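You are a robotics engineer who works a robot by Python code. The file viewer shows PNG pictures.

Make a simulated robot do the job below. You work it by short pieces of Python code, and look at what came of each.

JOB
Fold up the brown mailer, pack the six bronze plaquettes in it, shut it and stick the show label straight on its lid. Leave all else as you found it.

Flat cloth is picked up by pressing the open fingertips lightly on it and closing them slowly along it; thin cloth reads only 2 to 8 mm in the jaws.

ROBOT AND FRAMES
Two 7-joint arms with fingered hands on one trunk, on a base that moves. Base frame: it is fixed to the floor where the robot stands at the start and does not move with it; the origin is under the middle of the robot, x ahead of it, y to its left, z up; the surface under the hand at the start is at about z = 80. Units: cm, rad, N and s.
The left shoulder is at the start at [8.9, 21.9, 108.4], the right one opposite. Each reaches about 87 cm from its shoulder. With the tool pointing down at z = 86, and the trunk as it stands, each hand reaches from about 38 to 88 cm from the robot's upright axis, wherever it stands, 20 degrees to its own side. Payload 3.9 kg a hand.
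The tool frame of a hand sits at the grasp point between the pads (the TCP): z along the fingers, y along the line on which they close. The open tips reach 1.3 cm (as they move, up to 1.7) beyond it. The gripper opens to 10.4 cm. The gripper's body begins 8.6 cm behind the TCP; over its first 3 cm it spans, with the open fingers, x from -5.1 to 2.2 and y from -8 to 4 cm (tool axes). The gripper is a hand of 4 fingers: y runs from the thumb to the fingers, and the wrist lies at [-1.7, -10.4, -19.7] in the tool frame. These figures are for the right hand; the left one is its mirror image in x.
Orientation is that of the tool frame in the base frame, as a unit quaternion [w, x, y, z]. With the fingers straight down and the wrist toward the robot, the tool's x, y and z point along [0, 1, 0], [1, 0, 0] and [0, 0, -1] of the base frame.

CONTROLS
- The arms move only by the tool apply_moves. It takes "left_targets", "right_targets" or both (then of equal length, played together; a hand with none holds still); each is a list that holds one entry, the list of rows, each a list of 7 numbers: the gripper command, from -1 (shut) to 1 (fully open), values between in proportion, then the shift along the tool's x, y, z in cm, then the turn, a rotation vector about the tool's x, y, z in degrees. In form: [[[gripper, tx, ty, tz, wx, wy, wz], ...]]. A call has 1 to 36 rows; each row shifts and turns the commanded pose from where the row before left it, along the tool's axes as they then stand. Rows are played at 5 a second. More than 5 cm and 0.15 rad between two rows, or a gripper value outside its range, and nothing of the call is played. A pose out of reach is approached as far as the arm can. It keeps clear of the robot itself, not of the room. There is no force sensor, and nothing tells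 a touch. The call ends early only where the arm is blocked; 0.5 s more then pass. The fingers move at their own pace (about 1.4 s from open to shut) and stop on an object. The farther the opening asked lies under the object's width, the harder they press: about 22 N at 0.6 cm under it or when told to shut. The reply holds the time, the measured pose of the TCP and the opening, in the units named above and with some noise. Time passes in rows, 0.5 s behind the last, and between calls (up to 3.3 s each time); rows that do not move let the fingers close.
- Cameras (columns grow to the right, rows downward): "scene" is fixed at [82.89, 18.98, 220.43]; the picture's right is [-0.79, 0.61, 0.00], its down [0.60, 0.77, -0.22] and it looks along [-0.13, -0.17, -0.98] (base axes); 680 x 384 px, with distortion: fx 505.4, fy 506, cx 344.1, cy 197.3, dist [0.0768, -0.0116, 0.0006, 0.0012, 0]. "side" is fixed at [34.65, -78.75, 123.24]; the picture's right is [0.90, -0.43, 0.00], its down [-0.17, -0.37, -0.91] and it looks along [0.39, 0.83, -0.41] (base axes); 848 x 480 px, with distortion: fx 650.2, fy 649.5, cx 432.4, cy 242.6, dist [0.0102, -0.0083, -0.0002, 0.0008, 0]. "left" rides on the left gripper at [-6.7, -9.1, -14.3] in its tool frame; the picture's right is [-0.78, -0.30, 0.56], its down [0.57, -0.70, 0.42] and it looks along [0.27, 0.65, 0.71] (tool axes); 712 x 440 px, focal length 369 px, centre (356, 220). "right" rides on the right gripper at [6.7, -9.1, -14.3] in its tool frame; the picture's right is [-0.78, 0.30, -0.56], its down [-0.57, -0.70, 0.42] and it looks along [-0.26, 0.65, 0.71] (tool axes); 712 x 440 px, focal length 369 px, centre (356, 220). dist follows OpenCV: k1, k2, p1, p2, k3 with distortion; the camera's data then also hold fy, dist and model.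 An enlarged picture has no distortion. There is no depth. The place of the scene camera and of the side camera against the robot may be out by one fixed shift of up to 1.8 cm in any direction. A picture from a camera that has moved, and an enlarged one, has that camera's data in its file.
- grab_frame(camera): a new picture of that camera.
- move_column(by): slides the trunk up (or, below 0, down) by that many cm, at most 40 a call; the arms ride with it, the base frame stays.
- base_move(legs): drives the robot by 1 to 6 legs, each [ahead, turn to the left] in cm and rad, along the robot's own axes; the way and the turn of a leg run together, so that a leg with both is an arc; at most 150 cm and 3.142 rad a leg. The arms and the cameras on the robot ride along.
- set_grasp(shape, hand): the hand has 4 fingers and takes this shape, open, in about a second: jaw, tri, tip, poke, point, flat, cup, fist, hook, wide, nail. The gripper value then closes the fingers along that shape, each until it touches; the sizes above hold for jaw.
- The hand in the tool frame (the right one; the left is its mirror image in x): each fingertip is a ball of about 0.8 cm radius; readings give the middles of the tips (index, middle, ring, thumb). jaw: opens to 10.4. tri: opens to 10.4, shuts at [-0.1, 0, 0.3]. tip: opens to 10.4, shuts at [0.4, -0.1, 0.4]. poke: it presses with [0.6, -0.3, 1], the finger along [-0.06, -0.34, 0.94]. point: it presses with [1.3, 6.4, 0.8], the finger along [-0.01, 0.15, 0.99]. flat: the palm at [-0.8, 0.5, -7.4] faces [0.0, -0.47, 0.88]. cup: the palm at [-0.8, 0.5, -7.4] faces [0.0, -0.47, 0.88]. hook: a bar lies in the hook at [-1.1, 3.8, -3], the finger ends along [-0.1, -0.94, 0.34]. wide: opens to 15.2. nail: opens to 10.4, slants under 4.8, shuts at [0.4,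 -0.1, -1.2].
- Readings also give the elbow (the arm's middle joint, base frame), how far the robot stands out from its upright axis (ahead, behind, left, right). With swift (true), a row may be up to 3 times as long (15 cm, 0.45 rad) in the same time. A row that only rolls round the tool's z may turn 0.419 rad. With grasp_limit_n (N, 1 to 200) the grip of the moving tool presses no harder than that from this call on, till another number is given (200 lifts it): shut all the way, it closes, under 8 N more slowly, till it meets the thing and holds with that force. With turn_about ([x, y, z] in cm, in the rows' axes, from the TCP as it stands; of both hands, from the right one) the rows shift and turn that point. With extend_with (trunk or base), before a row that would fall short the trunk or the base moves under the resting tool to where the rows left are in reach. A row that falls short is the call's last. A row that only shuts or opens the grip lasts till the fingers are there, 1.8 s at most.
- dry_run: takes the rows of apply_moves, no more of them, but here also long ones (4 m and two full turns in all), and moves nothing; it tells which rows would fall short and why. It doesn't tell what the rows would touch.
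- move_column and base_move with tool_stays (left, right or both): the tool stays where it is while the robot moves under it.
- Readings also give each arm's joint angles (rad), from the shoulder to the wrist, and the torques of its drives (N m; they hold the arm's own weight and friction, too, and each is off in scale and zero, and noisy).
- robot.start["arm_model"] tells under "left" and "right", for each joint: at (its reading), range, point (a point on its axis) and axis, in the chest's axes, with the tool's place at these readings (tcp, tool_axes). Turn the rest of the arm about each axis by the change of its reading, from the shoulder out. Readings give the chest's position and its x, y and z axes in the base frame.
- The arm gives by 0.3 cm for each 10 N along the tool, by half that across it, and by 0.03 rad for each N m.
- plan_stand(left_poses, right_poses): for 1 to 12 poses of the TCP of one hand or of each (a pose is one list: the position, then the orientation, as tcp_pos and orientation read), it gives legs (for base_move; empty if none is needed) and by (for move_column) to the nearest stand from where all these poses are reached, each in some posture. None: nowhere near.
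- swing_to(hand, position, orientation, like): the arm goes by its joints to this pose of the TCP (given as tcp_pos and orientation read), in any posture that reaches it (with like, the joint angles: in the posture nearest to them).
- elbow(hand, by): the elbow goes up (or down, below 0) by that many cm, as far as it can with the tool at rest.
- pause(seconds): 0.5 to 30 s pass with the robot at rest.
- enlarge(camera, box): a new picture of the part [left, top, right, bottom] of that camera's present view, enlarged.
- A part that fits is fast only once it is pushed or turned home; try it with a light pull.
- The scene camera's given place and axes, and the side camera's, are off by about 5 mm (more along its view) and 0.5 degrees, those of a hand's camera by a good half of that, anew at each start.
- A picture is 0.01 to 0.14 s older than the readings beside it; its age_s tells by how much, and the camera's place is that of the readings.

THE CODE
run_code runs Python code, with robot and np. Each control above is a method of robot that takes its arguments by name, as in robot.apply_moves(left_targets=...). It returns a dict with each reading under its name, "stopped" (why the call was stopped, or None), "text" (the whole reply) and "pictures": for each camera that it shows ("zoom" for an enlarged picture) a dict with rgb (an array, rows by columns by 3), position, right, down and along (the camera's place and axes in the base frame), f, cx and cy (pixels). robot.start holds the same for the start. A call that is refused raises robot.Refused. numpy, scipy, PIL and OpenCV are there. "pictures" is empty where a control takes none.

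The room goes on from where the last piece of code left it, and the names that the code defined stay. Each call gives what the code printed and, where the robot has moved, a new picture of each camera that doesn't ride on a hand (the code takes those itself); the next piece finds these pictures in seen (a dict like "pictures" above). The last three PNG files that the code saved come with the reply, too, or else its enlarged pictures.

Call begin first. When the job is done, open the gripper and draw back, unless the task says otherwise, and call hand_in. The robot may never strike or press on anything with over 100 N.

Request:
begin()

```text
The code runs in /workdir/runs/start0.
time: 0.0
left_tcp_pos: [59.96, 15.06, 109.19]
left_orientation: [0.0, 0.707, 0.707, 0.0]
left_width: 10.37
left_shape: jaw
left_fingertips: [[-1.21, 5.86, 0.31], [1.02, 6.03, 0.4], [3.48, 6.04, 0.01], [0.01, -6.0, 0.18]]
left_joint angles: [1.143, 0.784, -0.426, 1.894, 0.913, -1.932, 0.873]
left_joint torques: [12.92, 4.44, 7.27, 1.23, -1.09, 0.67, 0.09]
left_elbow: [33.79, 35.88, 104.11]
right_tcp_pos: [51.16, -32.57, 109.84]
right_orientation: [0.001, 0.707, 0.707, 0.0]
right_width: 10.35
right_shape: jaw
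right_fingertips: [[1.29, 5.85, 0.31], [-1.11, 5.97, 0.37], [-3.55, 5.91, 0.02], [0.02, -5.96, 0.01]]
right_joint angles: [0.613, 1.442, 0.066, 2.136, 1.415, -1.682, 0.717]
right_joint torques: [10.63, 9.06, 8.24, -1.32, -1.09, 0.72, 0.13]
right_elbow: [17.46, -49.9, 107.82]
trunk travel left (down, up): [-52.5, 41.5]
robot x, y, heading: [-0.21, 0.29, -0.002]
stands out: [67.7, 23.5, 44.0, 57.2]
chest position: [-0.02, 0.07, 107.22]
chest axes: [[1.0, 0.0, -0.0002], [0.0, 1.0, 0.0001], [0.0002, -0.0001, 1.0]]
at 0 s; pictures: scene, side
```

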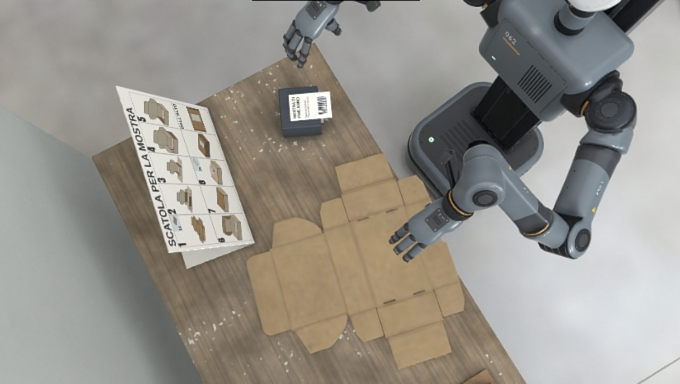

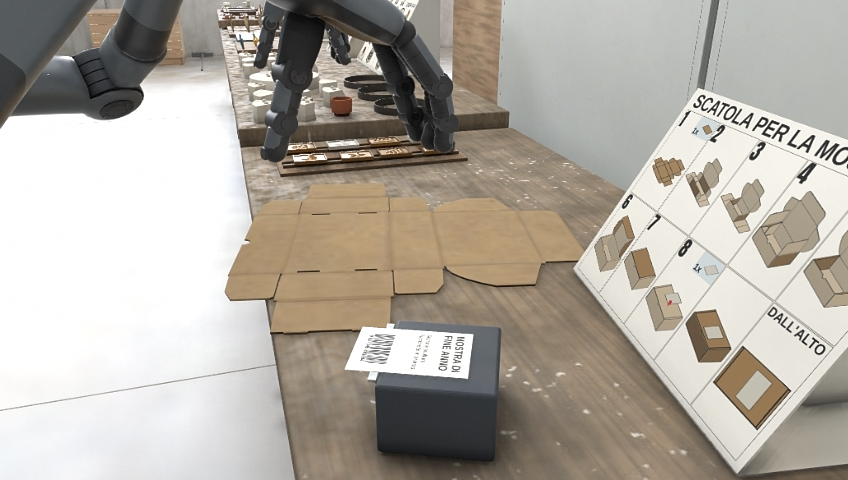

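```python
from PIL import Image
import cv2, json
def sv(rgb,name):
    Image.fromarray(np.asarray(rgb).astype(np.uint8)).save(name)
print(robot.start.keys())
print(json.dumps(robot.start['arm_model'],default=str))
r=robot.enlarge(camera='scene',box=[100,70,270,280]); 
im=r['pictures']['zoom']['rgb']; print(im.shape); sv(np.rot90(im,-1),'card.png')
r=robot.enlarge(camera='side',box=[560,70,848,480]); sv(r['pictures']['zoom']['rgb'],'card2.png')
r=robot.enlarge(camera='side',box=[260,110,480,200]); sv(r['pictures']['zoom']['rgb'],'rack.png')
print(r['text'])
```

```text
dict_keys(['stopped', 'text', 'time', 'left_tcp_pos', 'left_orientation', 'left_width', 'left_shape', 'left_fingertips', 'left_joint angles', 'left_joint torques', 'left_elbow', 'right_tcp_pos', 'right_orientation', 'right_width', 'right_shape', 'right_fingertips', 'right_joint angles', 'right_joint torques', 'right_elbow', 'trunk travel left (down, up)', 'robot x, y, heading', 'stands out', 'chest position', 'chest axes', 'pictures', 'arm_model'])
{"left": {"at": [1.14406, 0.784, -0.42516, 1.89316, 0.91263, -1.9319, 0.87179], "range": [[-1.15192, 2.96706], [-0.40143, 2.56563], [-2.56563, 2.56563], [0.03491, 2.51327], [-2.86234, 2.86234], [-2.00713, 2.00713], [-3.00197, 3.00197]], "point": [[6.98, 15.36, 0.01], [8.85, 21.96, 1.16], [15.84, 26.75, -0.69], [33.79, 36.24, -3.17], [39.51, 29.46, 3.83], [49.49, 16.82, 21.6], [52.8, 16.82, 17.21]], "axis": [[0.0001, -0.9554, -0.2955], [0.4138, -0.269, 0.8697], [-0.8058, -0.5529, 0.2124], [0.2153, -0.6075, -0.7646], [-0.268, 0.7161, -0.6445], [-0.6113, -0.6435, -0.4608], [-0.602, 0.0, 0.7985]], "slides": [false, false, false, false, false, false, false], "tcp": [59.94, 15.14, 1.95], "tool_axes": [[0.0, 1.0, 0.0], [1.0, 0.0, 0.0002], [0.0002, 0.0, -1.0]]}, "right":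 {"at": [0.61226, 1.44164, 0.06632, 2.13663, 1.41529, -1.68162, 0.71646], "range": [[-1.15192, 2.96706], [-0.40143, 2.56563], [-2.56563, 2.56563], [0.03491, 2.51327], [-2.86234, 2.86234], [-2.00713, 2.00713], [-3.00197, 3.00197]], "point": [[6.98, -15.35, 0.01], [8.16, -22.19, 0.37], [10.24, -30.6, -0.12], [17.41, -49.75, 0.53], [25.06, -44.81, 7.23], [40.61, -34.33, 22.17], [43.92, -34.33, 17.78]], "axis": [[-0.0001, -0.9553, 0.2956], [-0.8183, -0.1699, -0.5491], [0.2392, -0.9693, -0.0565], [-0.5757, -0.1884, 0.7956], [0.5318, 0.6528, 0.5395], [0.5244, -0.7541, 0.3955], [0.602, -0.0001, -0.7985]], "slides": [false, false, false, false, false, false, false], "tcp": [51.06, -32.65, 2.52], "tool_axes": [[0.0, 1.0, -0.0001], [1.0, 0.0, 0.0002], [0.0002, -0.0001, -1.0]]}}
(385, 680, 3)
3.86 times; it has an f, cx and cy of its own
at 0 s; pictures: card.png, card2.png, rack.png
```

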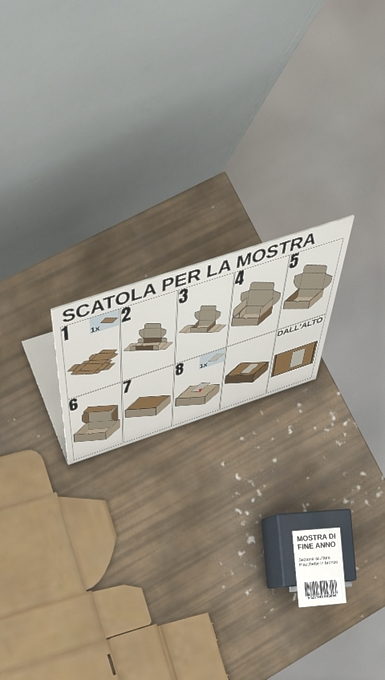

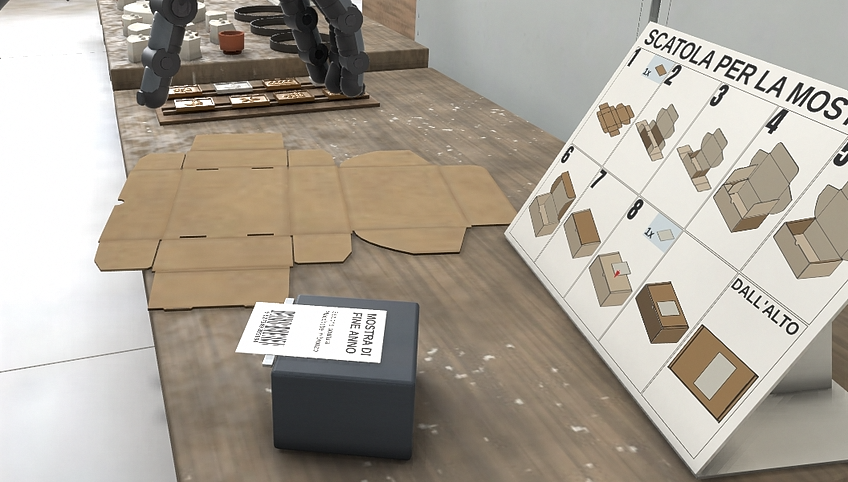

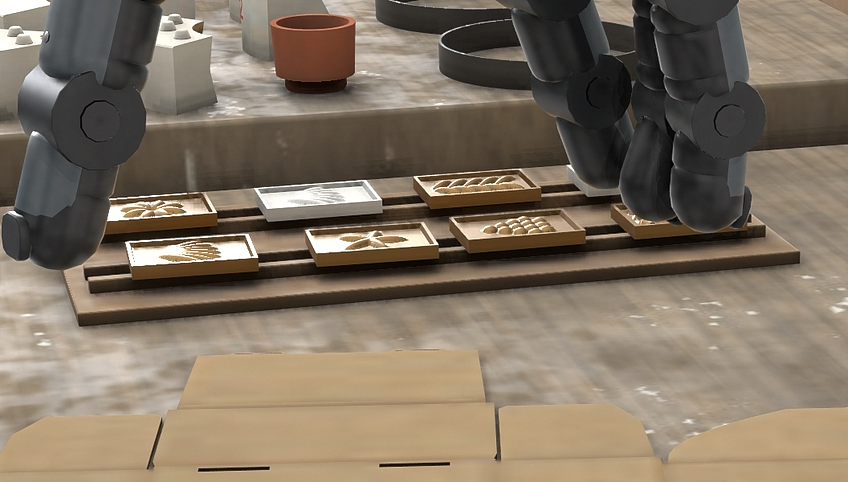

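```python
r=robot.enlarge(camera='side',box=[640,110,790,250]); sv(r['pictures']['zoom']['rgb'],'c1.png')
r=robot.enlarge(camera='side',box=[735,160,848,320]); sv(r['pictures']['zoom']['rgb'],'c2.png')
r=robot.enlarge(camera='side',box=[585,200,800,440]); sv(r['pictures']['zoom']['rgb'],'c3.png')
```

```text
at 0 s; pictures: c1.png, c2.png, c3.png
```

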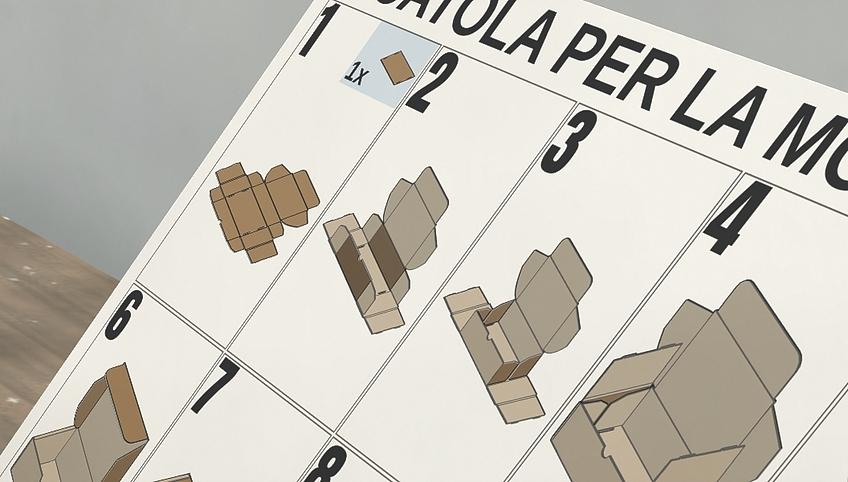

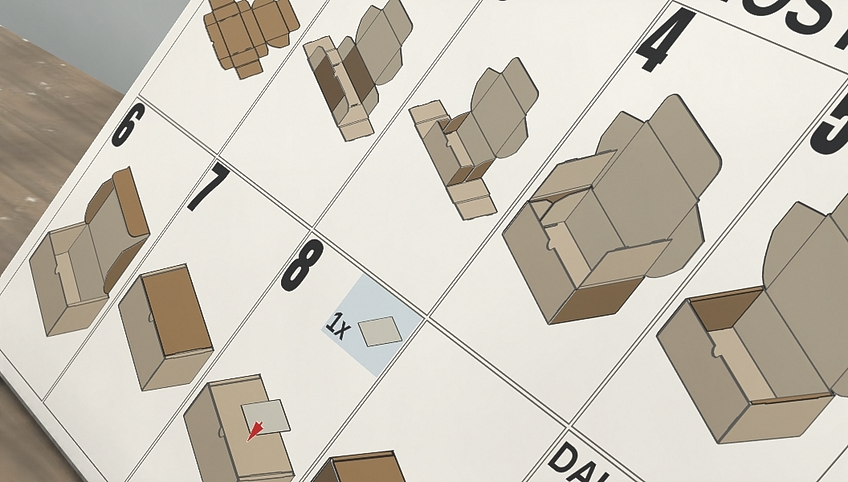

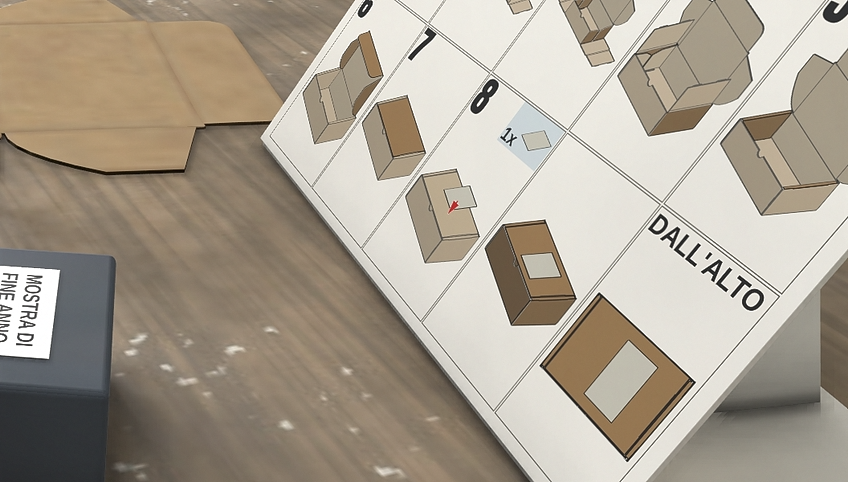

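```python
for c in ['left','right']:
    r=robot.grab_frame(camera=c); p=r['pictures'][c]; sv(p['rgb'],c+'.png'); print({k:v for k,v in p.items() if k!='rgb'})
r=robot.enlarge(camera='scene',box=[230,145,490,384]); p=r['pictures']['zoom'];sv(p['rgb'],'m.png');print({k:v for k,v in p.items() if k!='rgb'})
print({k:v for k,v in robot.start['pictures']['scene'].items() if k!='rgb'})
print({k:v for k,v in robot.start['pictures']['side'].items() if k!='rgb'})
```

```text
{'position': array([ 50.92,   8.45, 123.3 ]), 'right': array([-0.2955, -0.7761, -0.5571]), 'down': array([-0.7023,  0.5718, -0.4241]), 'along': array([ 0.6477,  0.2659, -0.714 ]), 'f': 369.0, 'cx': 356.0, 'cy': 220.0, 'age_s': 0.029}
{'position': array([ 42.14, -26.02, 124.18]), 'right': array([ 0.2957, -0.7757,  0.5576]), 'down': array([-0.7015, -0.5724, -0.4244]), 'along': array([ 0.6484, -0.2656, -0.7135]), 'f': 369.0, 'cx': 356.0, 'cy': 220.0, 'age_s': 0.03}
{'position': array([ 82.89,  18.98, 220.43]), 'right': array([-0.7911,  0.6116,  0.    ]), 'down': array([ 0.5969,  0.772 , -0.2183]), 'along': array([-0.1335, -0.1727, -0.9759]), 'f': 821.9, 'cx': 314.6, 'cy': 84.8, 'age_s': 0.053}
{'position': array([ 82.89,  18.98, 220.43]), 'right': array([-0.7911,  0.6116,  0.    ]), 'down': array([ 0.5969,  0.772 , -0.2183]), 'along': array([-0.1335, -0.1727, -0.9759]), 'f': 505.4, 'cx': 344.1, 'cy': 197.3, 'fy': 506.0, 'dist': array([ 0.0768, -0.0116,  0.0006,  0.0012,  0.    ]), 'model': 'radial', 'age_s': 0.053}
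{'position': array([ 34.65, -78.75, 123.24]), 'right': array([ 0.9033, -0.4289,  0.    ]), 'down': array([-0.1742, -0.3668, -0.9139]), 'along': array([ 0.392 ,  0.8255, -0.406 ]), 'f': 650.2, 'cx': 432.4, 'cy': 242.6, 'fy': 649.5, 'dist': array([ 0.0102, -0.0083, -0.0002,  0.0008,  0.    ]), 'model': 'radial', 'age_s': 0.043}
at 0 s; pictures: left.png, right.png, m.png
```

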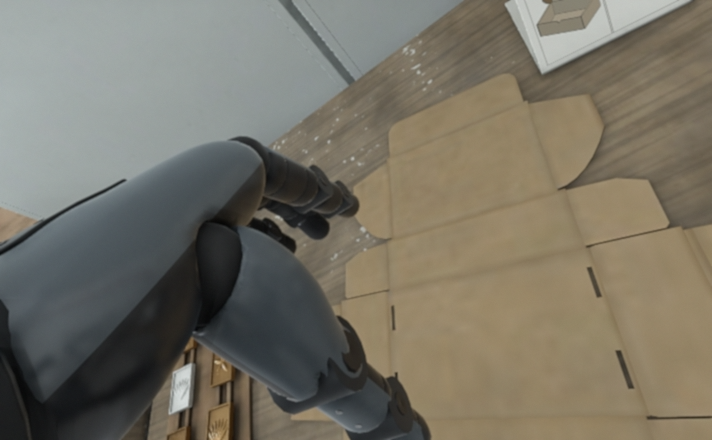

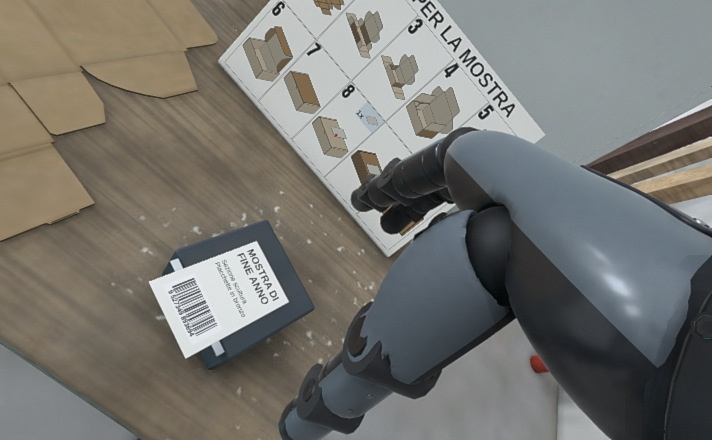

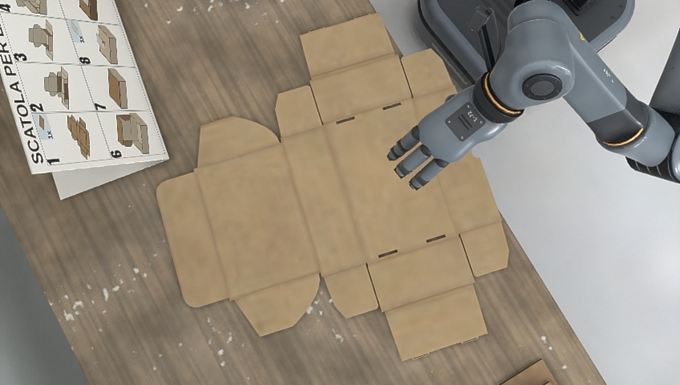

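```python
from scipy.spatial.transform import Rotation as Rot
from PIL import ImageDraw
def cam_of(p):
    return p
def proj(p,P):
    P=np.asarray(P,float); d=P-p['position']
    x=d@p['right']; y=d@p['down']; z=d@p['along']
    x=x/z; y=y/z
    if 'dist' in p and p['dist'] is not None:
        k1,k2,p1,p2,k3=p['dist']; r2=x*x+y*y
        g=1+k1*r2+k2*r2*r2+k3*r2**3
        x,y=x*g+2*p1*x*y+p2*(r2+2*x*x), y*g+p1*(r2+2*y*y)+2*p2*x*y
    return np.stack([p['f']*x+p['cx'],p.get('fy',p['f'])*y+p['cy']],-1)
def ray(p,u,v):
    x=(u-p['cx'])/p['f']; y=(v-p['cy'])/p.get('fy',p['f'])
    if 'dist' in p and p['dist'] is not None:
        q=cv2.undistortPoints(np.array([[[x,y]]],float),np.eye(3),np.array(p['dist'],float)); x,y=q[0,0]
    d=x*p['right']+y*p['down']+p['along']
    return d/np.linalg.norm(d)
def onz(p,u,v,z):
    d=ray(p,u,v); t=(z-p['position'][2])/d[2]; return p['position']+t*d
def tri(*obs):
    A=np.zeros((3,3));b=np.zeros(3)
    for p,u,v in obs:
        d=ray(p,u,v);M=np.eye(3)-np.outer(d,d);A+=M;b+=M@p['position']
    X=np.linalg.solve(A,b)
    return X,[round(float(np.linalg.norm(np.cross(X-p['position'],ray(p,u,v)))),2) for p,u,v in obs]
def ortho(p,x0,x1,y0,y1,z,s=12,name=None,grid=5):
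    # picture: up=+x, left=+y
    H=int((x1-x0)*s);W=int((y1-y0)*s)
    xs=x1-(np.arange(H)+.5)/s; ys=y1-(np.arange(W)+.5)/s
    X,Y=np.meshgrid(xs,ys,indexing='ij')
    P=np.stack([X,Y,np.full_like(X,z)],-1)
    uv=proj(p,P).astype(np.float32)
    beh=((P-p['position'])@p['along'])<0
    uv[beh]=-10
    im=cv2.remap(np.ascontiguousarray(p['rgb']).astype(np.uint8),uv[...,0],uv[...,1],cv2.INTER_CUBIC)
    I=Image.fromarray(im);D=ImageDraw.Draw(I,'RGBA')
    if grid:
        for x in np.arange(np.ceil(x0/grid)*grid,x1,grid):
            v=(x1-x)*s; D.line([0,v,W,v],fill=(0,255,255,60)); D.text((2,v),f'{x:g}',fill=(255,0,0,255))
        for y in np.arange(np.ceil(y0/grid)*grid,y1,grid):
            u=(y1-y)*s; D.line([u,0,u,H],fill=(0,255,255,60)); D.text((u+1,2),f'{y:g}',fill=(255,0,0,255))
    if name: I.save(name)
    return I
np.set_printoptions(precision=2,suppress=True,linewidth=160)
S0=robot.start['pictures']['scene'];D0=robot.start['pictures']['side']
ortho(S0,30,115,-45,65,80,9,'o1.png')
pm=robot.enlarge(camera='scene',box=[230,145,490,384])['pictures']['zoom']
ortho(pm,35,100,-15,50,80,15,'o2.png')
ortho(D0,35,100,-35,75,80,9,'o3.png')
```

```text
at 0 s; pictures: o1.png, o2.png, o3.png
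```

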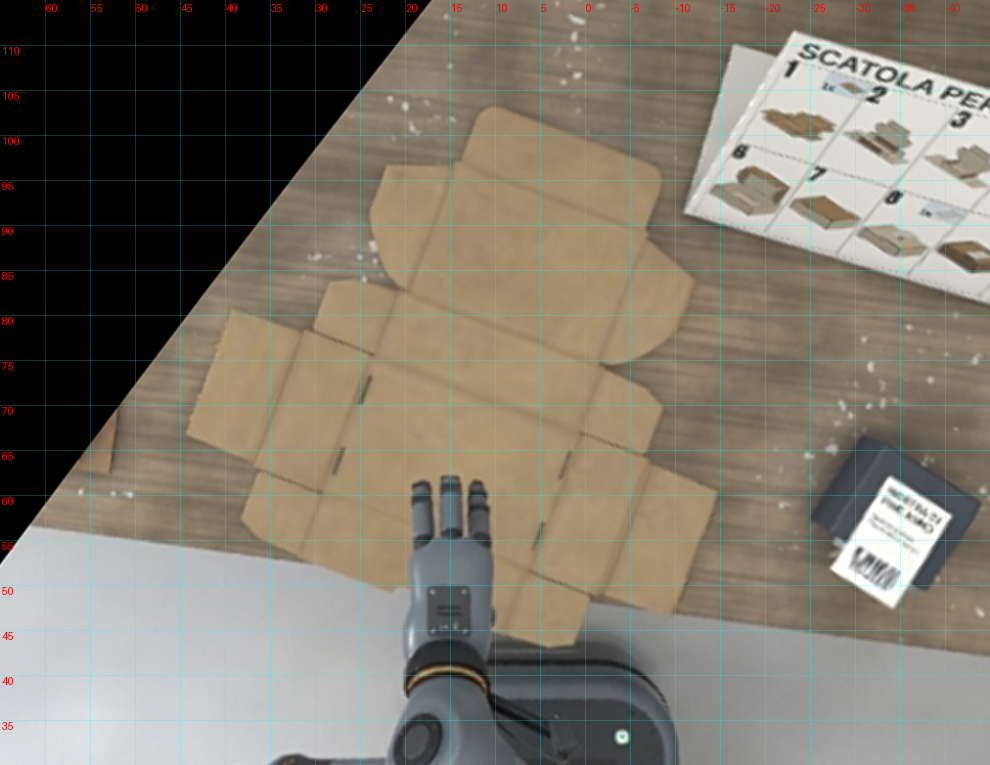

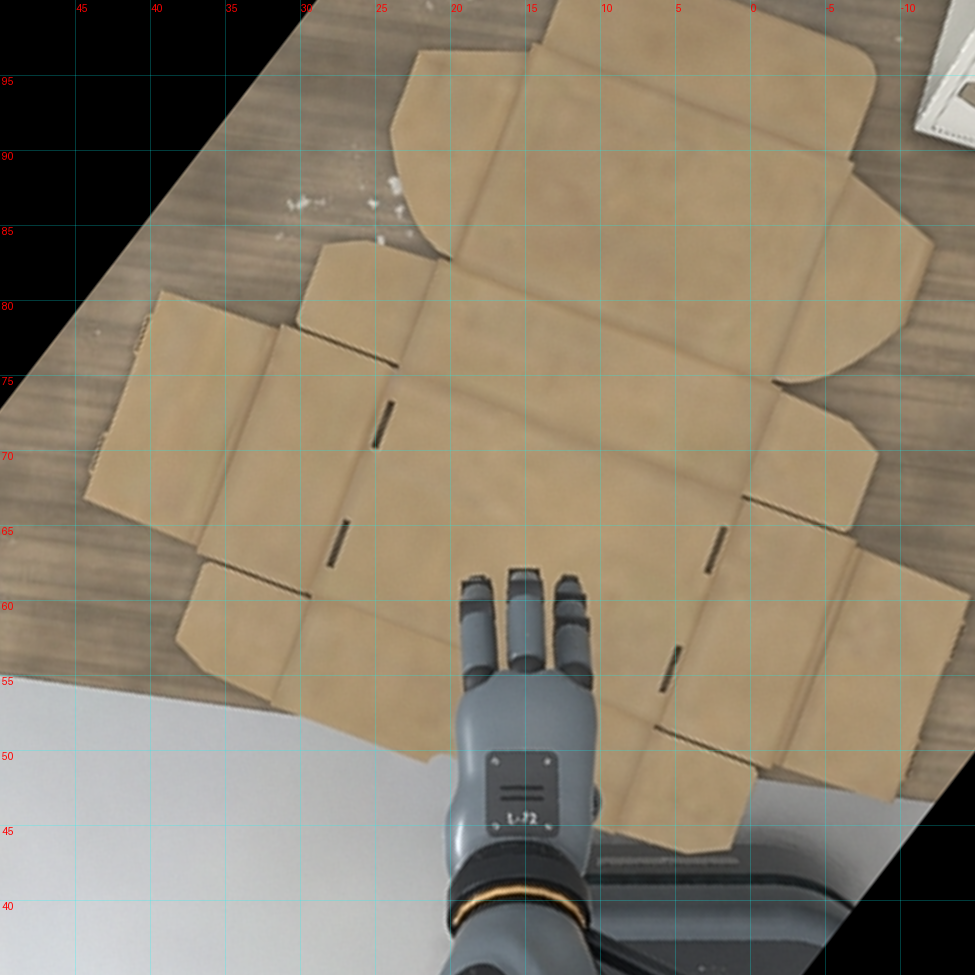

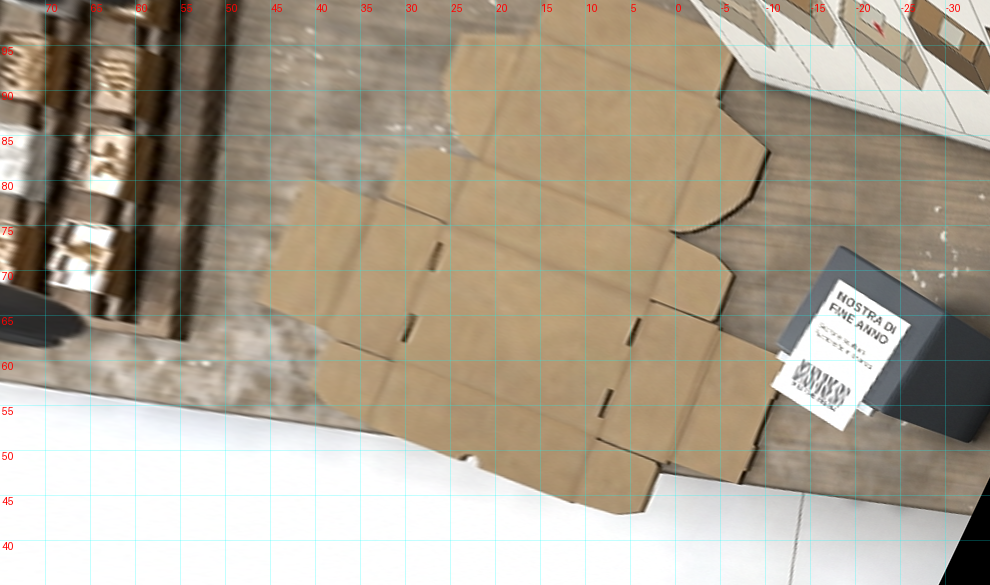

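```python
import datetime
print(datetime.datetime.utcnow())
ST={'r':robot.start}
def q2R(q): return Rot.from_quat([q[1],q[2],q[3],q[0]]).as_matrix()
def R2q(R):
    q=Rot.from_matrix(R).as_quat(); return [float(q[3]),float(q[0]),float(q[1]),float(q[2])]
def meas(h):
    r=ST['r']; return np.array(r[h+'_tcp_pos'],float), q2R(r[h+'_orientation'])
CMD={h:list(meas(h))+[1.0] for h in ['left','right']}
def upd(r):
    if 'left_tcp_pos' in r: ST['r']=r
    return r
def sync(h=None):
    for k in ([h] if h else ['left','right']):
        CMD[k][0],CMD[k][1]=meas(k)
def rv(axis,deg):
    a=np.asarray(axis,float); return Rot.from_rotvec(a/np.linalg.norm(a)*np.radians(deg)).as_matrix()
RD=np.array([[0,1,0],[1,0,0],[0,0,-1.]]).T
def nsteps(p0,R0,p1,R1,step,ang):
    d=np.linalg.norm(p1-p0); a=np.linalg.norm(Rot.from_matrix(R0.T@R1).as_rotvec())
    return max(1,int(np.ceil(max(d/step,a/ang)-1e-9)))
def interp(p0,R0,g0,p1,R1,g1,n):
    w=Rot.from_matrix(R0.T@R1).as_rotvec()
    return [(p0+(p1-p0)*k/n, R0@Rot.from_rotvec(w*k/n).as_matrix(), g0+(g1-g0)*k/n) for k in range(1,n+1)]
def torows(start,poses):
    p,R=start[0],start[1]; rows=[]
    for p1,R1,g in poses:
        rows.append([float(np.clip(g,-1,1))]+[float(x) for x in R.T@(p1-p)]+[float(x) for x in np.degrees(Rot.from_matrix(R.T@R1).as_rotvec())]); p,R=p1,R1
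    return rows
def fill(cur,w):
    w=list(w)+[None]*(3-len(w))
    return (np.array(cur[0] if w[0] is None else w[0],float), cur[1] if w[1] is None else w[1], cur[2] if w[2] is None else w[2])
def build(left,right,step,ang):
    W={h:w for h,w in (('left',left),('right',right)) if w is not None}
    N=max(len(w) for w in W.values()); cur={h:tuple(CMD[h]) for h in W}; out={h:[] for h in W}
    for i in range(N):
        nx={h:(fill(cur[h],W[h][i]) if i<len(W[h]) else cur[h]) for h in W}
        n=max(nsteps(cur[h][0],cur[h][1],nx[h][0],nx[h][1],step,ang) for h in W)
        for h in W: out[h]+=interp(*cur[h],*nx[h],n)
        cur=nx
    return out
def report(hs=('left','right')):
    r=ST['r']
    for h in hs:
        p,R=meas(h); e=p-CMD[h][0]; a=np.degrees(Rot.from_matrix(R@CMD[h][1].T).as_rotvec())
        print(h,'tcp',p,'err',e,'rot err',a.round(1),'w',r[h+'_width'],'q',np.array(r[h+'_joint angles']))
def go(left=None,right=None,step=3.0,ang=0.12,quiet=False,**kw):
    out=build(left,right,step,ang); n=len(next(iter(out.values())))
    for i in range(0,n,36):
        args={h+'_targets':[torows(CMD[h],out[h][i:i+36])] for h in out}
        r=upd(robot.apply_moves(**args,**kw))
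        for h in out: CMD[h]=list(out[h][min(i+36,n)-1])
        if r['stopped']:
            print('STOPPED',r['stopped']); report(tuple(out)); 
            for h in out: sync(h)
            return False
    if not quiet: report(tuple(out))
    return True
def dry(left=None,right=None,step=8,ang=0.4):
    out=build(left,right,step,ang)
    r=robot.dry_run(**{h+'_targets':[torows(CMD[h],out[h])[:36]] for h in out}); print(r['text']); return r
def tips(h):
    p,R=meas(h); return p+np.array(ST['r'][h+'_fingertips'])@R.T
def grab(c,name=None):
    r=robot.grab_frame(camera=c); p=r['pictures'][c]
    if name: sv(p['rgb'],name)
    return p
def zoom(c,box,name=None):
    r=robot.enlarge(camera=c,box=[int(b) for b in box]); p=r['pictures']['zoom']
    if name: sv(p['rgb'],name)
    return p
CMD['left'][1]=RD.copy();CMD['right'][1]=RD.copy()
go(left=[([60,15,112],)],right=[([51,-32,112],)])
print(ST['r']['text'])
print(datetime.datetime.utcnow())
```

```text
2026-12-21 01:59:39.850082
left tcp [ 60.03  15.09 111.91] err [ 0.03  0.09 -0.09] rot err [0.2 0.2 0. ] w 10.37 q [ 1.26  0.86 -0.48  1.84  1.03 -1.91  0.9 ]
right tcp [ 50.9  -32.17 112.03] err [-0.1  -0.17  0.03] rot err [-0.1  0.1  0. ] w 10.35 q [ 0.75  1.45  0.    2.1   1.46 -1.73  0.73]
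time: 0.7
left_tcp_pos: [60.03, 15.09, 111.91]
left_orientation: [-0.002, 0.707, 0.707, 0.0]
left_width: 10.37
left_shape: jaw
left_fingertips: [[-1.21, 5.86, 0.31], [1.02, 6.03, 0.4], [3.48, 6.04, 0.01], [0.01, -6.0, 0.18]]
left_joint angles: [1.265, 0.857, -0.485, 1.841, 1.03, -1.913, 0.901]
left_joint torques: [12.52, 4.17, 7.42, 0.78, -1.26, 0.69, 0.16]
left_elbow: [33.87, 36.62, 107.41]
right_tcp_pos: [50.9, -32.17, 112.03]
right_orientation: [0.0, 0.707, 0.707, -0.001]
right_width: 10.35
right_shape: jaw
right_fingertips: [[1.29, 5.85, 0.31], [-1.11, 5.97, 0.37], [-3.56, 6.0, 0.01], [0.02, -5.96, 0.01]]
right_joint angles: [0.749, 1.454, 0.002, 2.096, 1.457, -1.731, 0.726]
right_joint torques: [9.96, 8.49, 8.13, -1.45, -1.1, 0.74, 0.08]
right_elbow: [18.36, -49.29, 108.7]
left joints allow a turn about the tool's z of: [2.094, -1.92]
right joints allow a turn about the tool's z of: [2.443, -1.92]
trunk travel left (down, up): [-52.5, 41.5]
robot x, y, heading: [-0.22, 0.29, -0.002]
stands out: [67.7, 23.5, 44.7, 56.8]
chest position: [0.04, 0.0, 106.71]
chest axes: [[1.0, 0.0, -0.0002], [0.0, 1.0, -0.0002], [0.0002, 0.0002, 1.0]]
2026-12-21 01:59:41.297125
at 1 s; pictures: scene, side
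```

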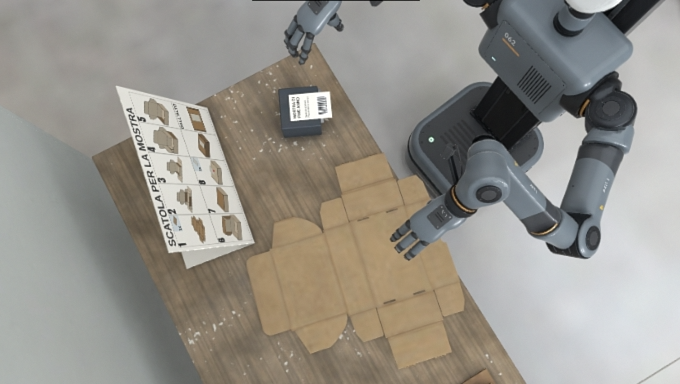

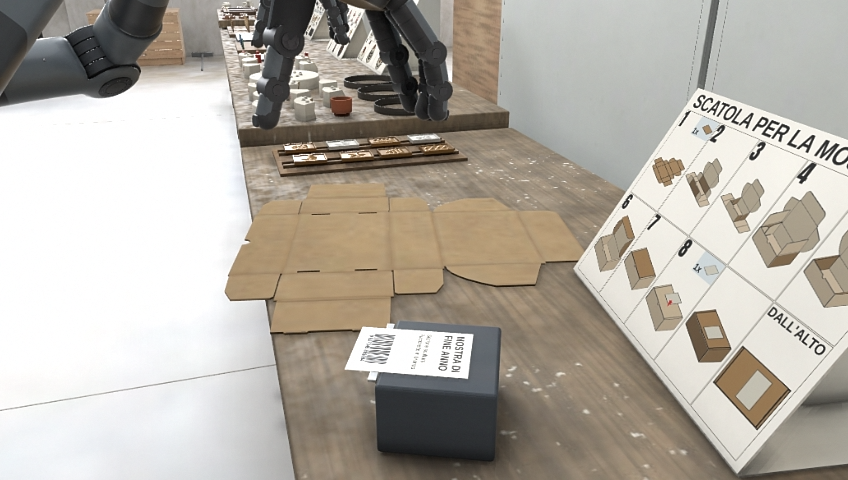

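```python
pr=grab('right')
z=zoom('right',[215,0,545,260],'cardR.png')
go(right=[([55,-22,104],)])
def hz(cam,P,rad=16):
    base=S0 if cam=='scene' else D0
    c=proj(base,P); k=base['f']*rad/np.linalg.norm(P-base['position'])
    W,H=(680,384) if cam=='scene' else (848,480)
    box=[max(0,c[0]-k*1.4),max(0,c[1]-k),min(W,c[0]+k*1.4),min(H,c[1]+k)]
    return zoom(cam,box)
def mosaic(ims,cols,name,sc=1.0,labels=None):
    ims=[Image.fromarray(np.asarray(i).astype(np.uint8)) if not isinstance(i,Image.Image) else i for i in ims]
    ims=[i.resize((int(i.width*sc),int(i.height*sc)),Image.LANCZOS) for i in ims]
    w=max(i.width for i in ims);h=max(i.height for i in ims);rows=(len(ims)+cols-1)//cols
    M=Image.new('RGB',(w*cols,h*rows))
    for k,i in enumerate(ims):
        if labels: ImageDraw.Draw(i).text((4,4),str(labels[k]),fill=(255,0,0))
        M.paste(i,((k%cols)*w,(k//cols)*h))
    M.save(name)
ims=[];labs=[]
for sh in ['jaw','tip','poke','point','flat','hook','nail','fist']:
    r=upd(robot.set_grasp(shape=sh,hand='right'))
    print(sh,r['right_width'],r['right_fingertips'])
    ims.append(hz('side',meas('right')[0]+[0,0,5],13)['rgb']);labs.append(sh)
mosaic(ims,3,'shapes.png',0.6,labs)
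```

```text
right tcp [ 54.91 -22.04 103.98] err [-0.09 -0.04 -0.02] rot err [-0.2  0.   0. ] w 10.38 q [ 0.9   1.25 -0.4   2.19  1.19 -1.67  0.96]
jaw 10.38 [[1.29, 5.85, 0.31], [-1.11, 5.97, 0.37], [-3.56, 6.0, 0.01], [0.02, -5.96, 0.01]]
tip 9.83 [[1.17, 5.83, 0.34], [-1.16, -0.31, -4.18], [-2.95, -0.7, -5.22], [0.02, -5.96, 0.01]]
poke 0.01 [[0.61, -0.53, 0.11], [-1.13, -0.28, -4.39], [-3.0, -0.69, -5.14], [1.67, 0.25, -3.38]]
point 0.01 [[1.27, 6.19, 0.15], [-1.06, -0.87, -5.16], [-2.98, -1.09, -5.54], [2.0, 3.19, -2.68]]
flat 0.01 [[1.67, 9.22, -2.0], [-1.02, 10.12, -1.54], [-3.88, 9.21, -1.89], [4.26, 5.38, -4.61]]
hook 4.0 [[0.96, 3.45, -1.49], [-1.01, 3.97, -0.82], [-3.25, 3.56, -1.25], [4.78, 4.97, -4.18]]
nail 9.7 [[1.14, 5.76, 0.29], [-1.12, -0.29, -4.32], [-2.95, -0.64, -4.91], [0.79, -5.42, 0.28]]
fist 0.0 [[0.72, -0.53, -5.23], [-1.1, -0.9, -5.08], [-2.99, -0.99, -5.87], [2.44, 2.07, -1.9]]
at 12 s; pictures: scene, side, cardR.png, shapes.png
```

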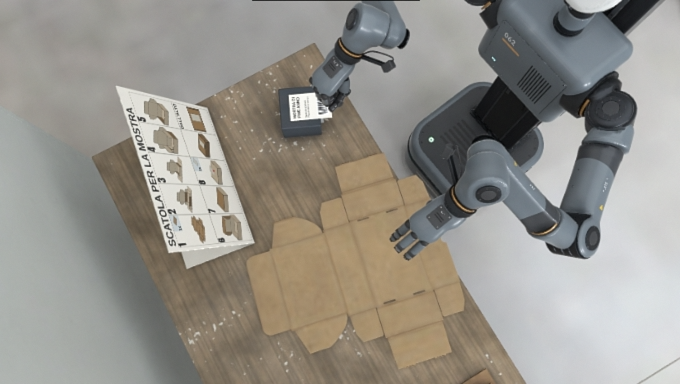

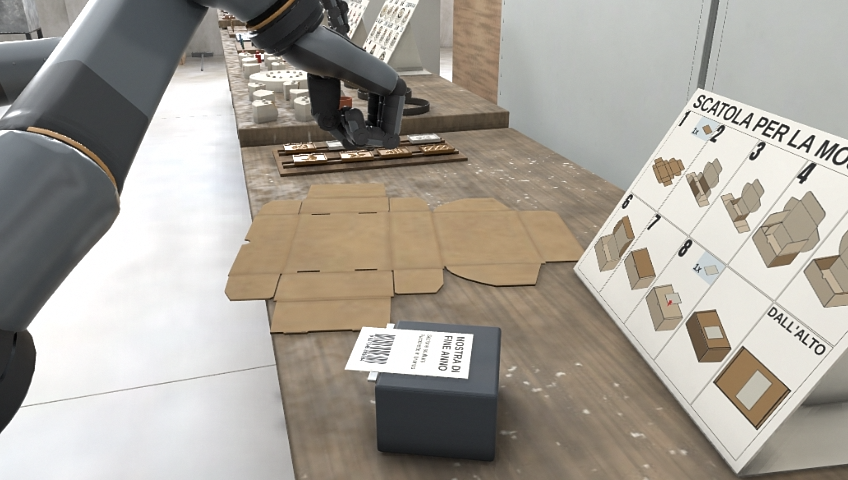

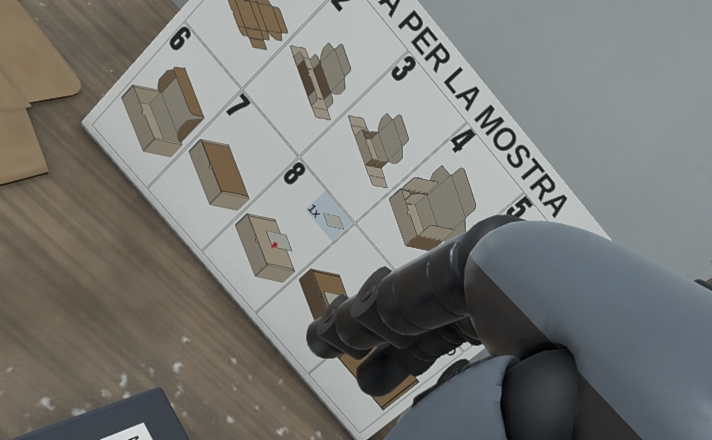

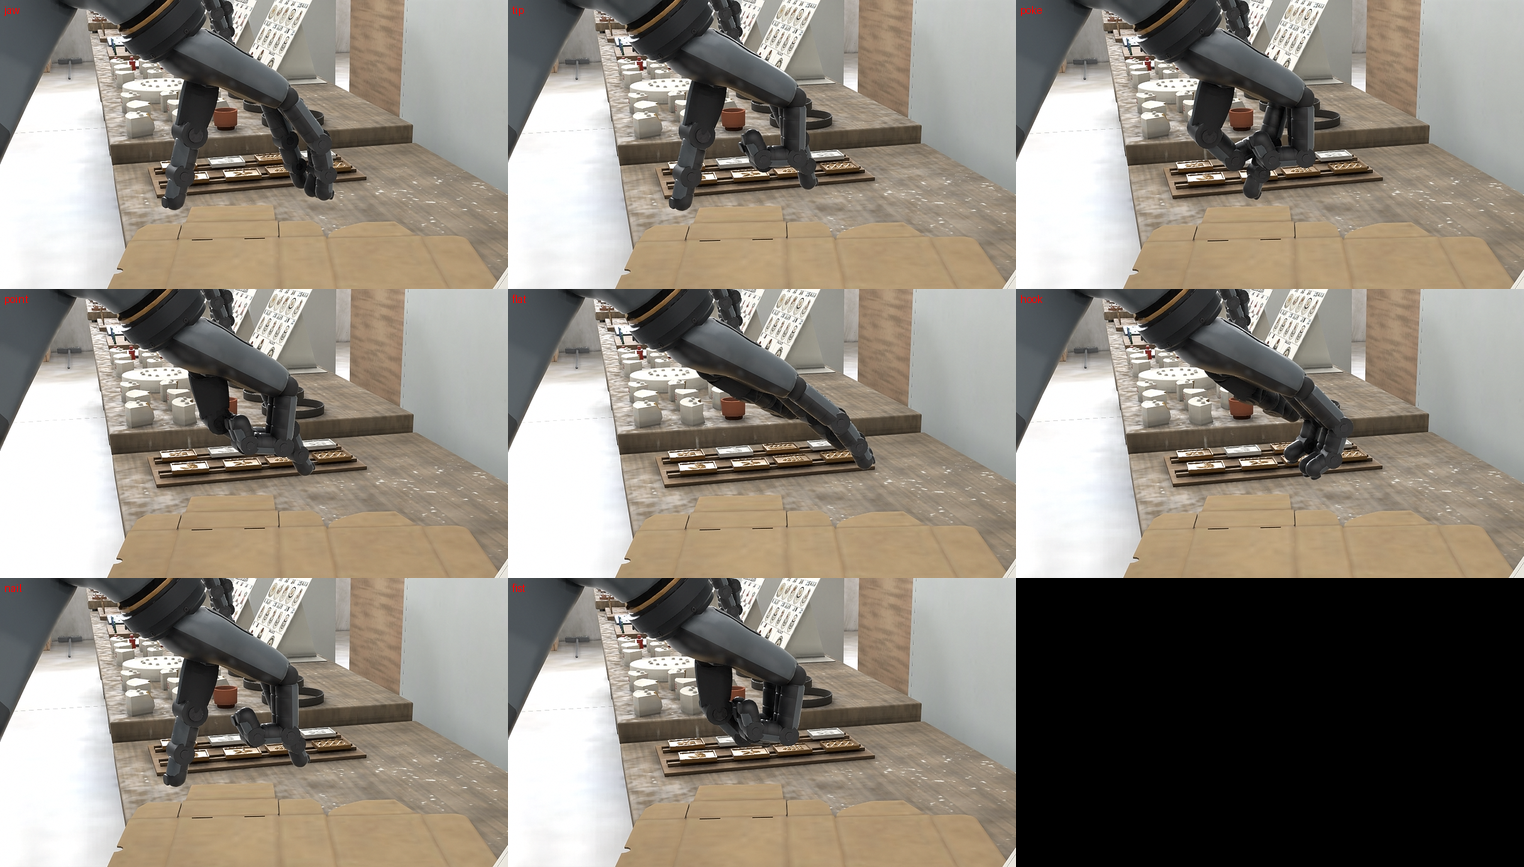

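```python
def planeview(p,O,ex,ey,a0,a1,b0,b1,s=14,grid=2,name=None):
    # picture right=ex, down=ey
    W=int((a1-a0)*s);H=int((b1-b0)*s)
    A,B=np.meshgrid(a0+(np.arange(W)+.5)/s,b0+(np.arange(H)+.5)/s)
    P=O+A[...,None]*ex+B[...,None]*ey
    uv=proj(p,P).astype(np.float32)
    uv[((P-p['position'])@p['along'])<0]=-10
    im=cv2.remap(np.ascontiguousarray(p['rgb']).astype(np.uint8),uv[...,0],uv[...,1],cv2.INTER_CUBIC)
    I=Image.fromarray(im);D=ImageDraw.Draw(I,'RGBA')
    if grid:
        for a in np.arange(np.ceil(a0/grid)*grid,a1,grid):
            u=(a-a0)*s;D.line([u,0,u,H],fill=(0,255,255,140 if a==0 else 50));D.text((u+1,H-12),f'{a:g}',fill=(255,0,0,255))
        for b in np.arange(np.ceil(b0/grid)*grid,b1,grid):
            v=(b-b0)*s;D.line([0,v,W,v],fill=(0,255,255,140 if b==0 else 50));D.text((1,v),f'{b:g}',fill=(255,0,0,255))
    if name:I.save(name)
    return I
upd(robot.set_grasp(shape='jaw',hand='right'))
go(right=[([58,-18,116],rv([0,0,1],-20)@RD)])
ims=[];labs=[]
def handview(lab):
    p,R=meas('right'); z=hz('side',p+[0,0,7],16)
    I=planeview(z,p,R[:,1],R[:,2],-16,14,-20,4,16)
    D=ImageDraw.Draw(I)
    for t in tips('right'):
        d=t-z['position'];k=((p-z['position'])@R[:,0])/(d@R[:,0]);q=z['position']+k*d-p
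        u=(q@R[:,1]+16)*16;v=(q@R[:,2]+20)*16;D.ellipse([u-3,v-3,u+3,v+3],fill=(255,255,0))
    ims.append(I);labs.append(lab);print(lab,ST['r']['right_width'],ST['r']['right_fingertips'])
for sh,gs in [('jaw',[1,-0.3,-1]),('tip',[-0.3,-1]),('nail',[-0.3,-1]),('wide',[1]),('point',[1])]:
    upd(robot.set_grasp(shape=sh,hand='right')); CMD['right'][2]=1
    for g in gs:
        go(right=[(None,None,g)],quiet=True); handview(f'{sh} {g}')
mosaic(ims,3,'shapes.png',1,labs)
```

```text
right tcp [ 57.84 -18.21 115.85] err [-0.16 -0.21 -0.15] rot err [-0.1  0.3 -0.1] w 9.71 q [ 1.63  1.17 -0.9   1.86  1.33 -1.86  1.29]
jaw 1 9.71 [[1.23, 5.9, 0.23], [-1.09, 6.02, 0.4], [-3.53, 5.96, -0.06], [-0.04, -6.04, 0.01]]
jaw -0.3 3.59 [[0.92, 2.61, 0.43], [-1.1, 2.65, 0.46], [-3.2, 2.73, 0.09], [-0.06, -2.73, 0.27]]
jaw -1 0.01 [[0.81, 0.51, 0.4], [-1.14, 0.34, 0.28], [-3.02, 0.38, 0.04], [0.04, -0.47, 0.33]]
tip -0.3 3.51 [[0.93, 2.42, 0.41], [-1.06, -0.46, -4.64], [-2.98, -0.7, -5.37], [0.02, -2.69, 0.31]]
tip -1 0.0 [[0.73, 0.37, 0.39], [-1.04, -0.34, -4.85], [-3.02, -0.63, -5.58], [-0.14, -0.33, 0.28]]
nail -0.3 3.72 [[0.96, 2.45, -1.24], [-1.08, -0.44, -4.59], [-3.07, -0.69, -5.37], [0.13, -2.7, -1.38]]
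nail -1 0.0 [[0.72, 0.27, -1.2], [-1.08, -0.44, -4.59], [-3.07, -0.69, -5.37], [0.06, -0.77, -1.21]]
wide 1 15.12 [[1.5, 8.18, -1.49], [-1.08, 8.44, -1.25], [-3.66, 8.31, -1.66], [-0.04, -8.25, -1.45]]
point 1 9.62 [[1.31, 6.31, 0.0], [-1.1, -0.7, -5.59], [-3.01, -1.0, -6.22], [1.86, 3.0, -2.64]]
at 35 s; pictures: scene, side, shapes.png
```

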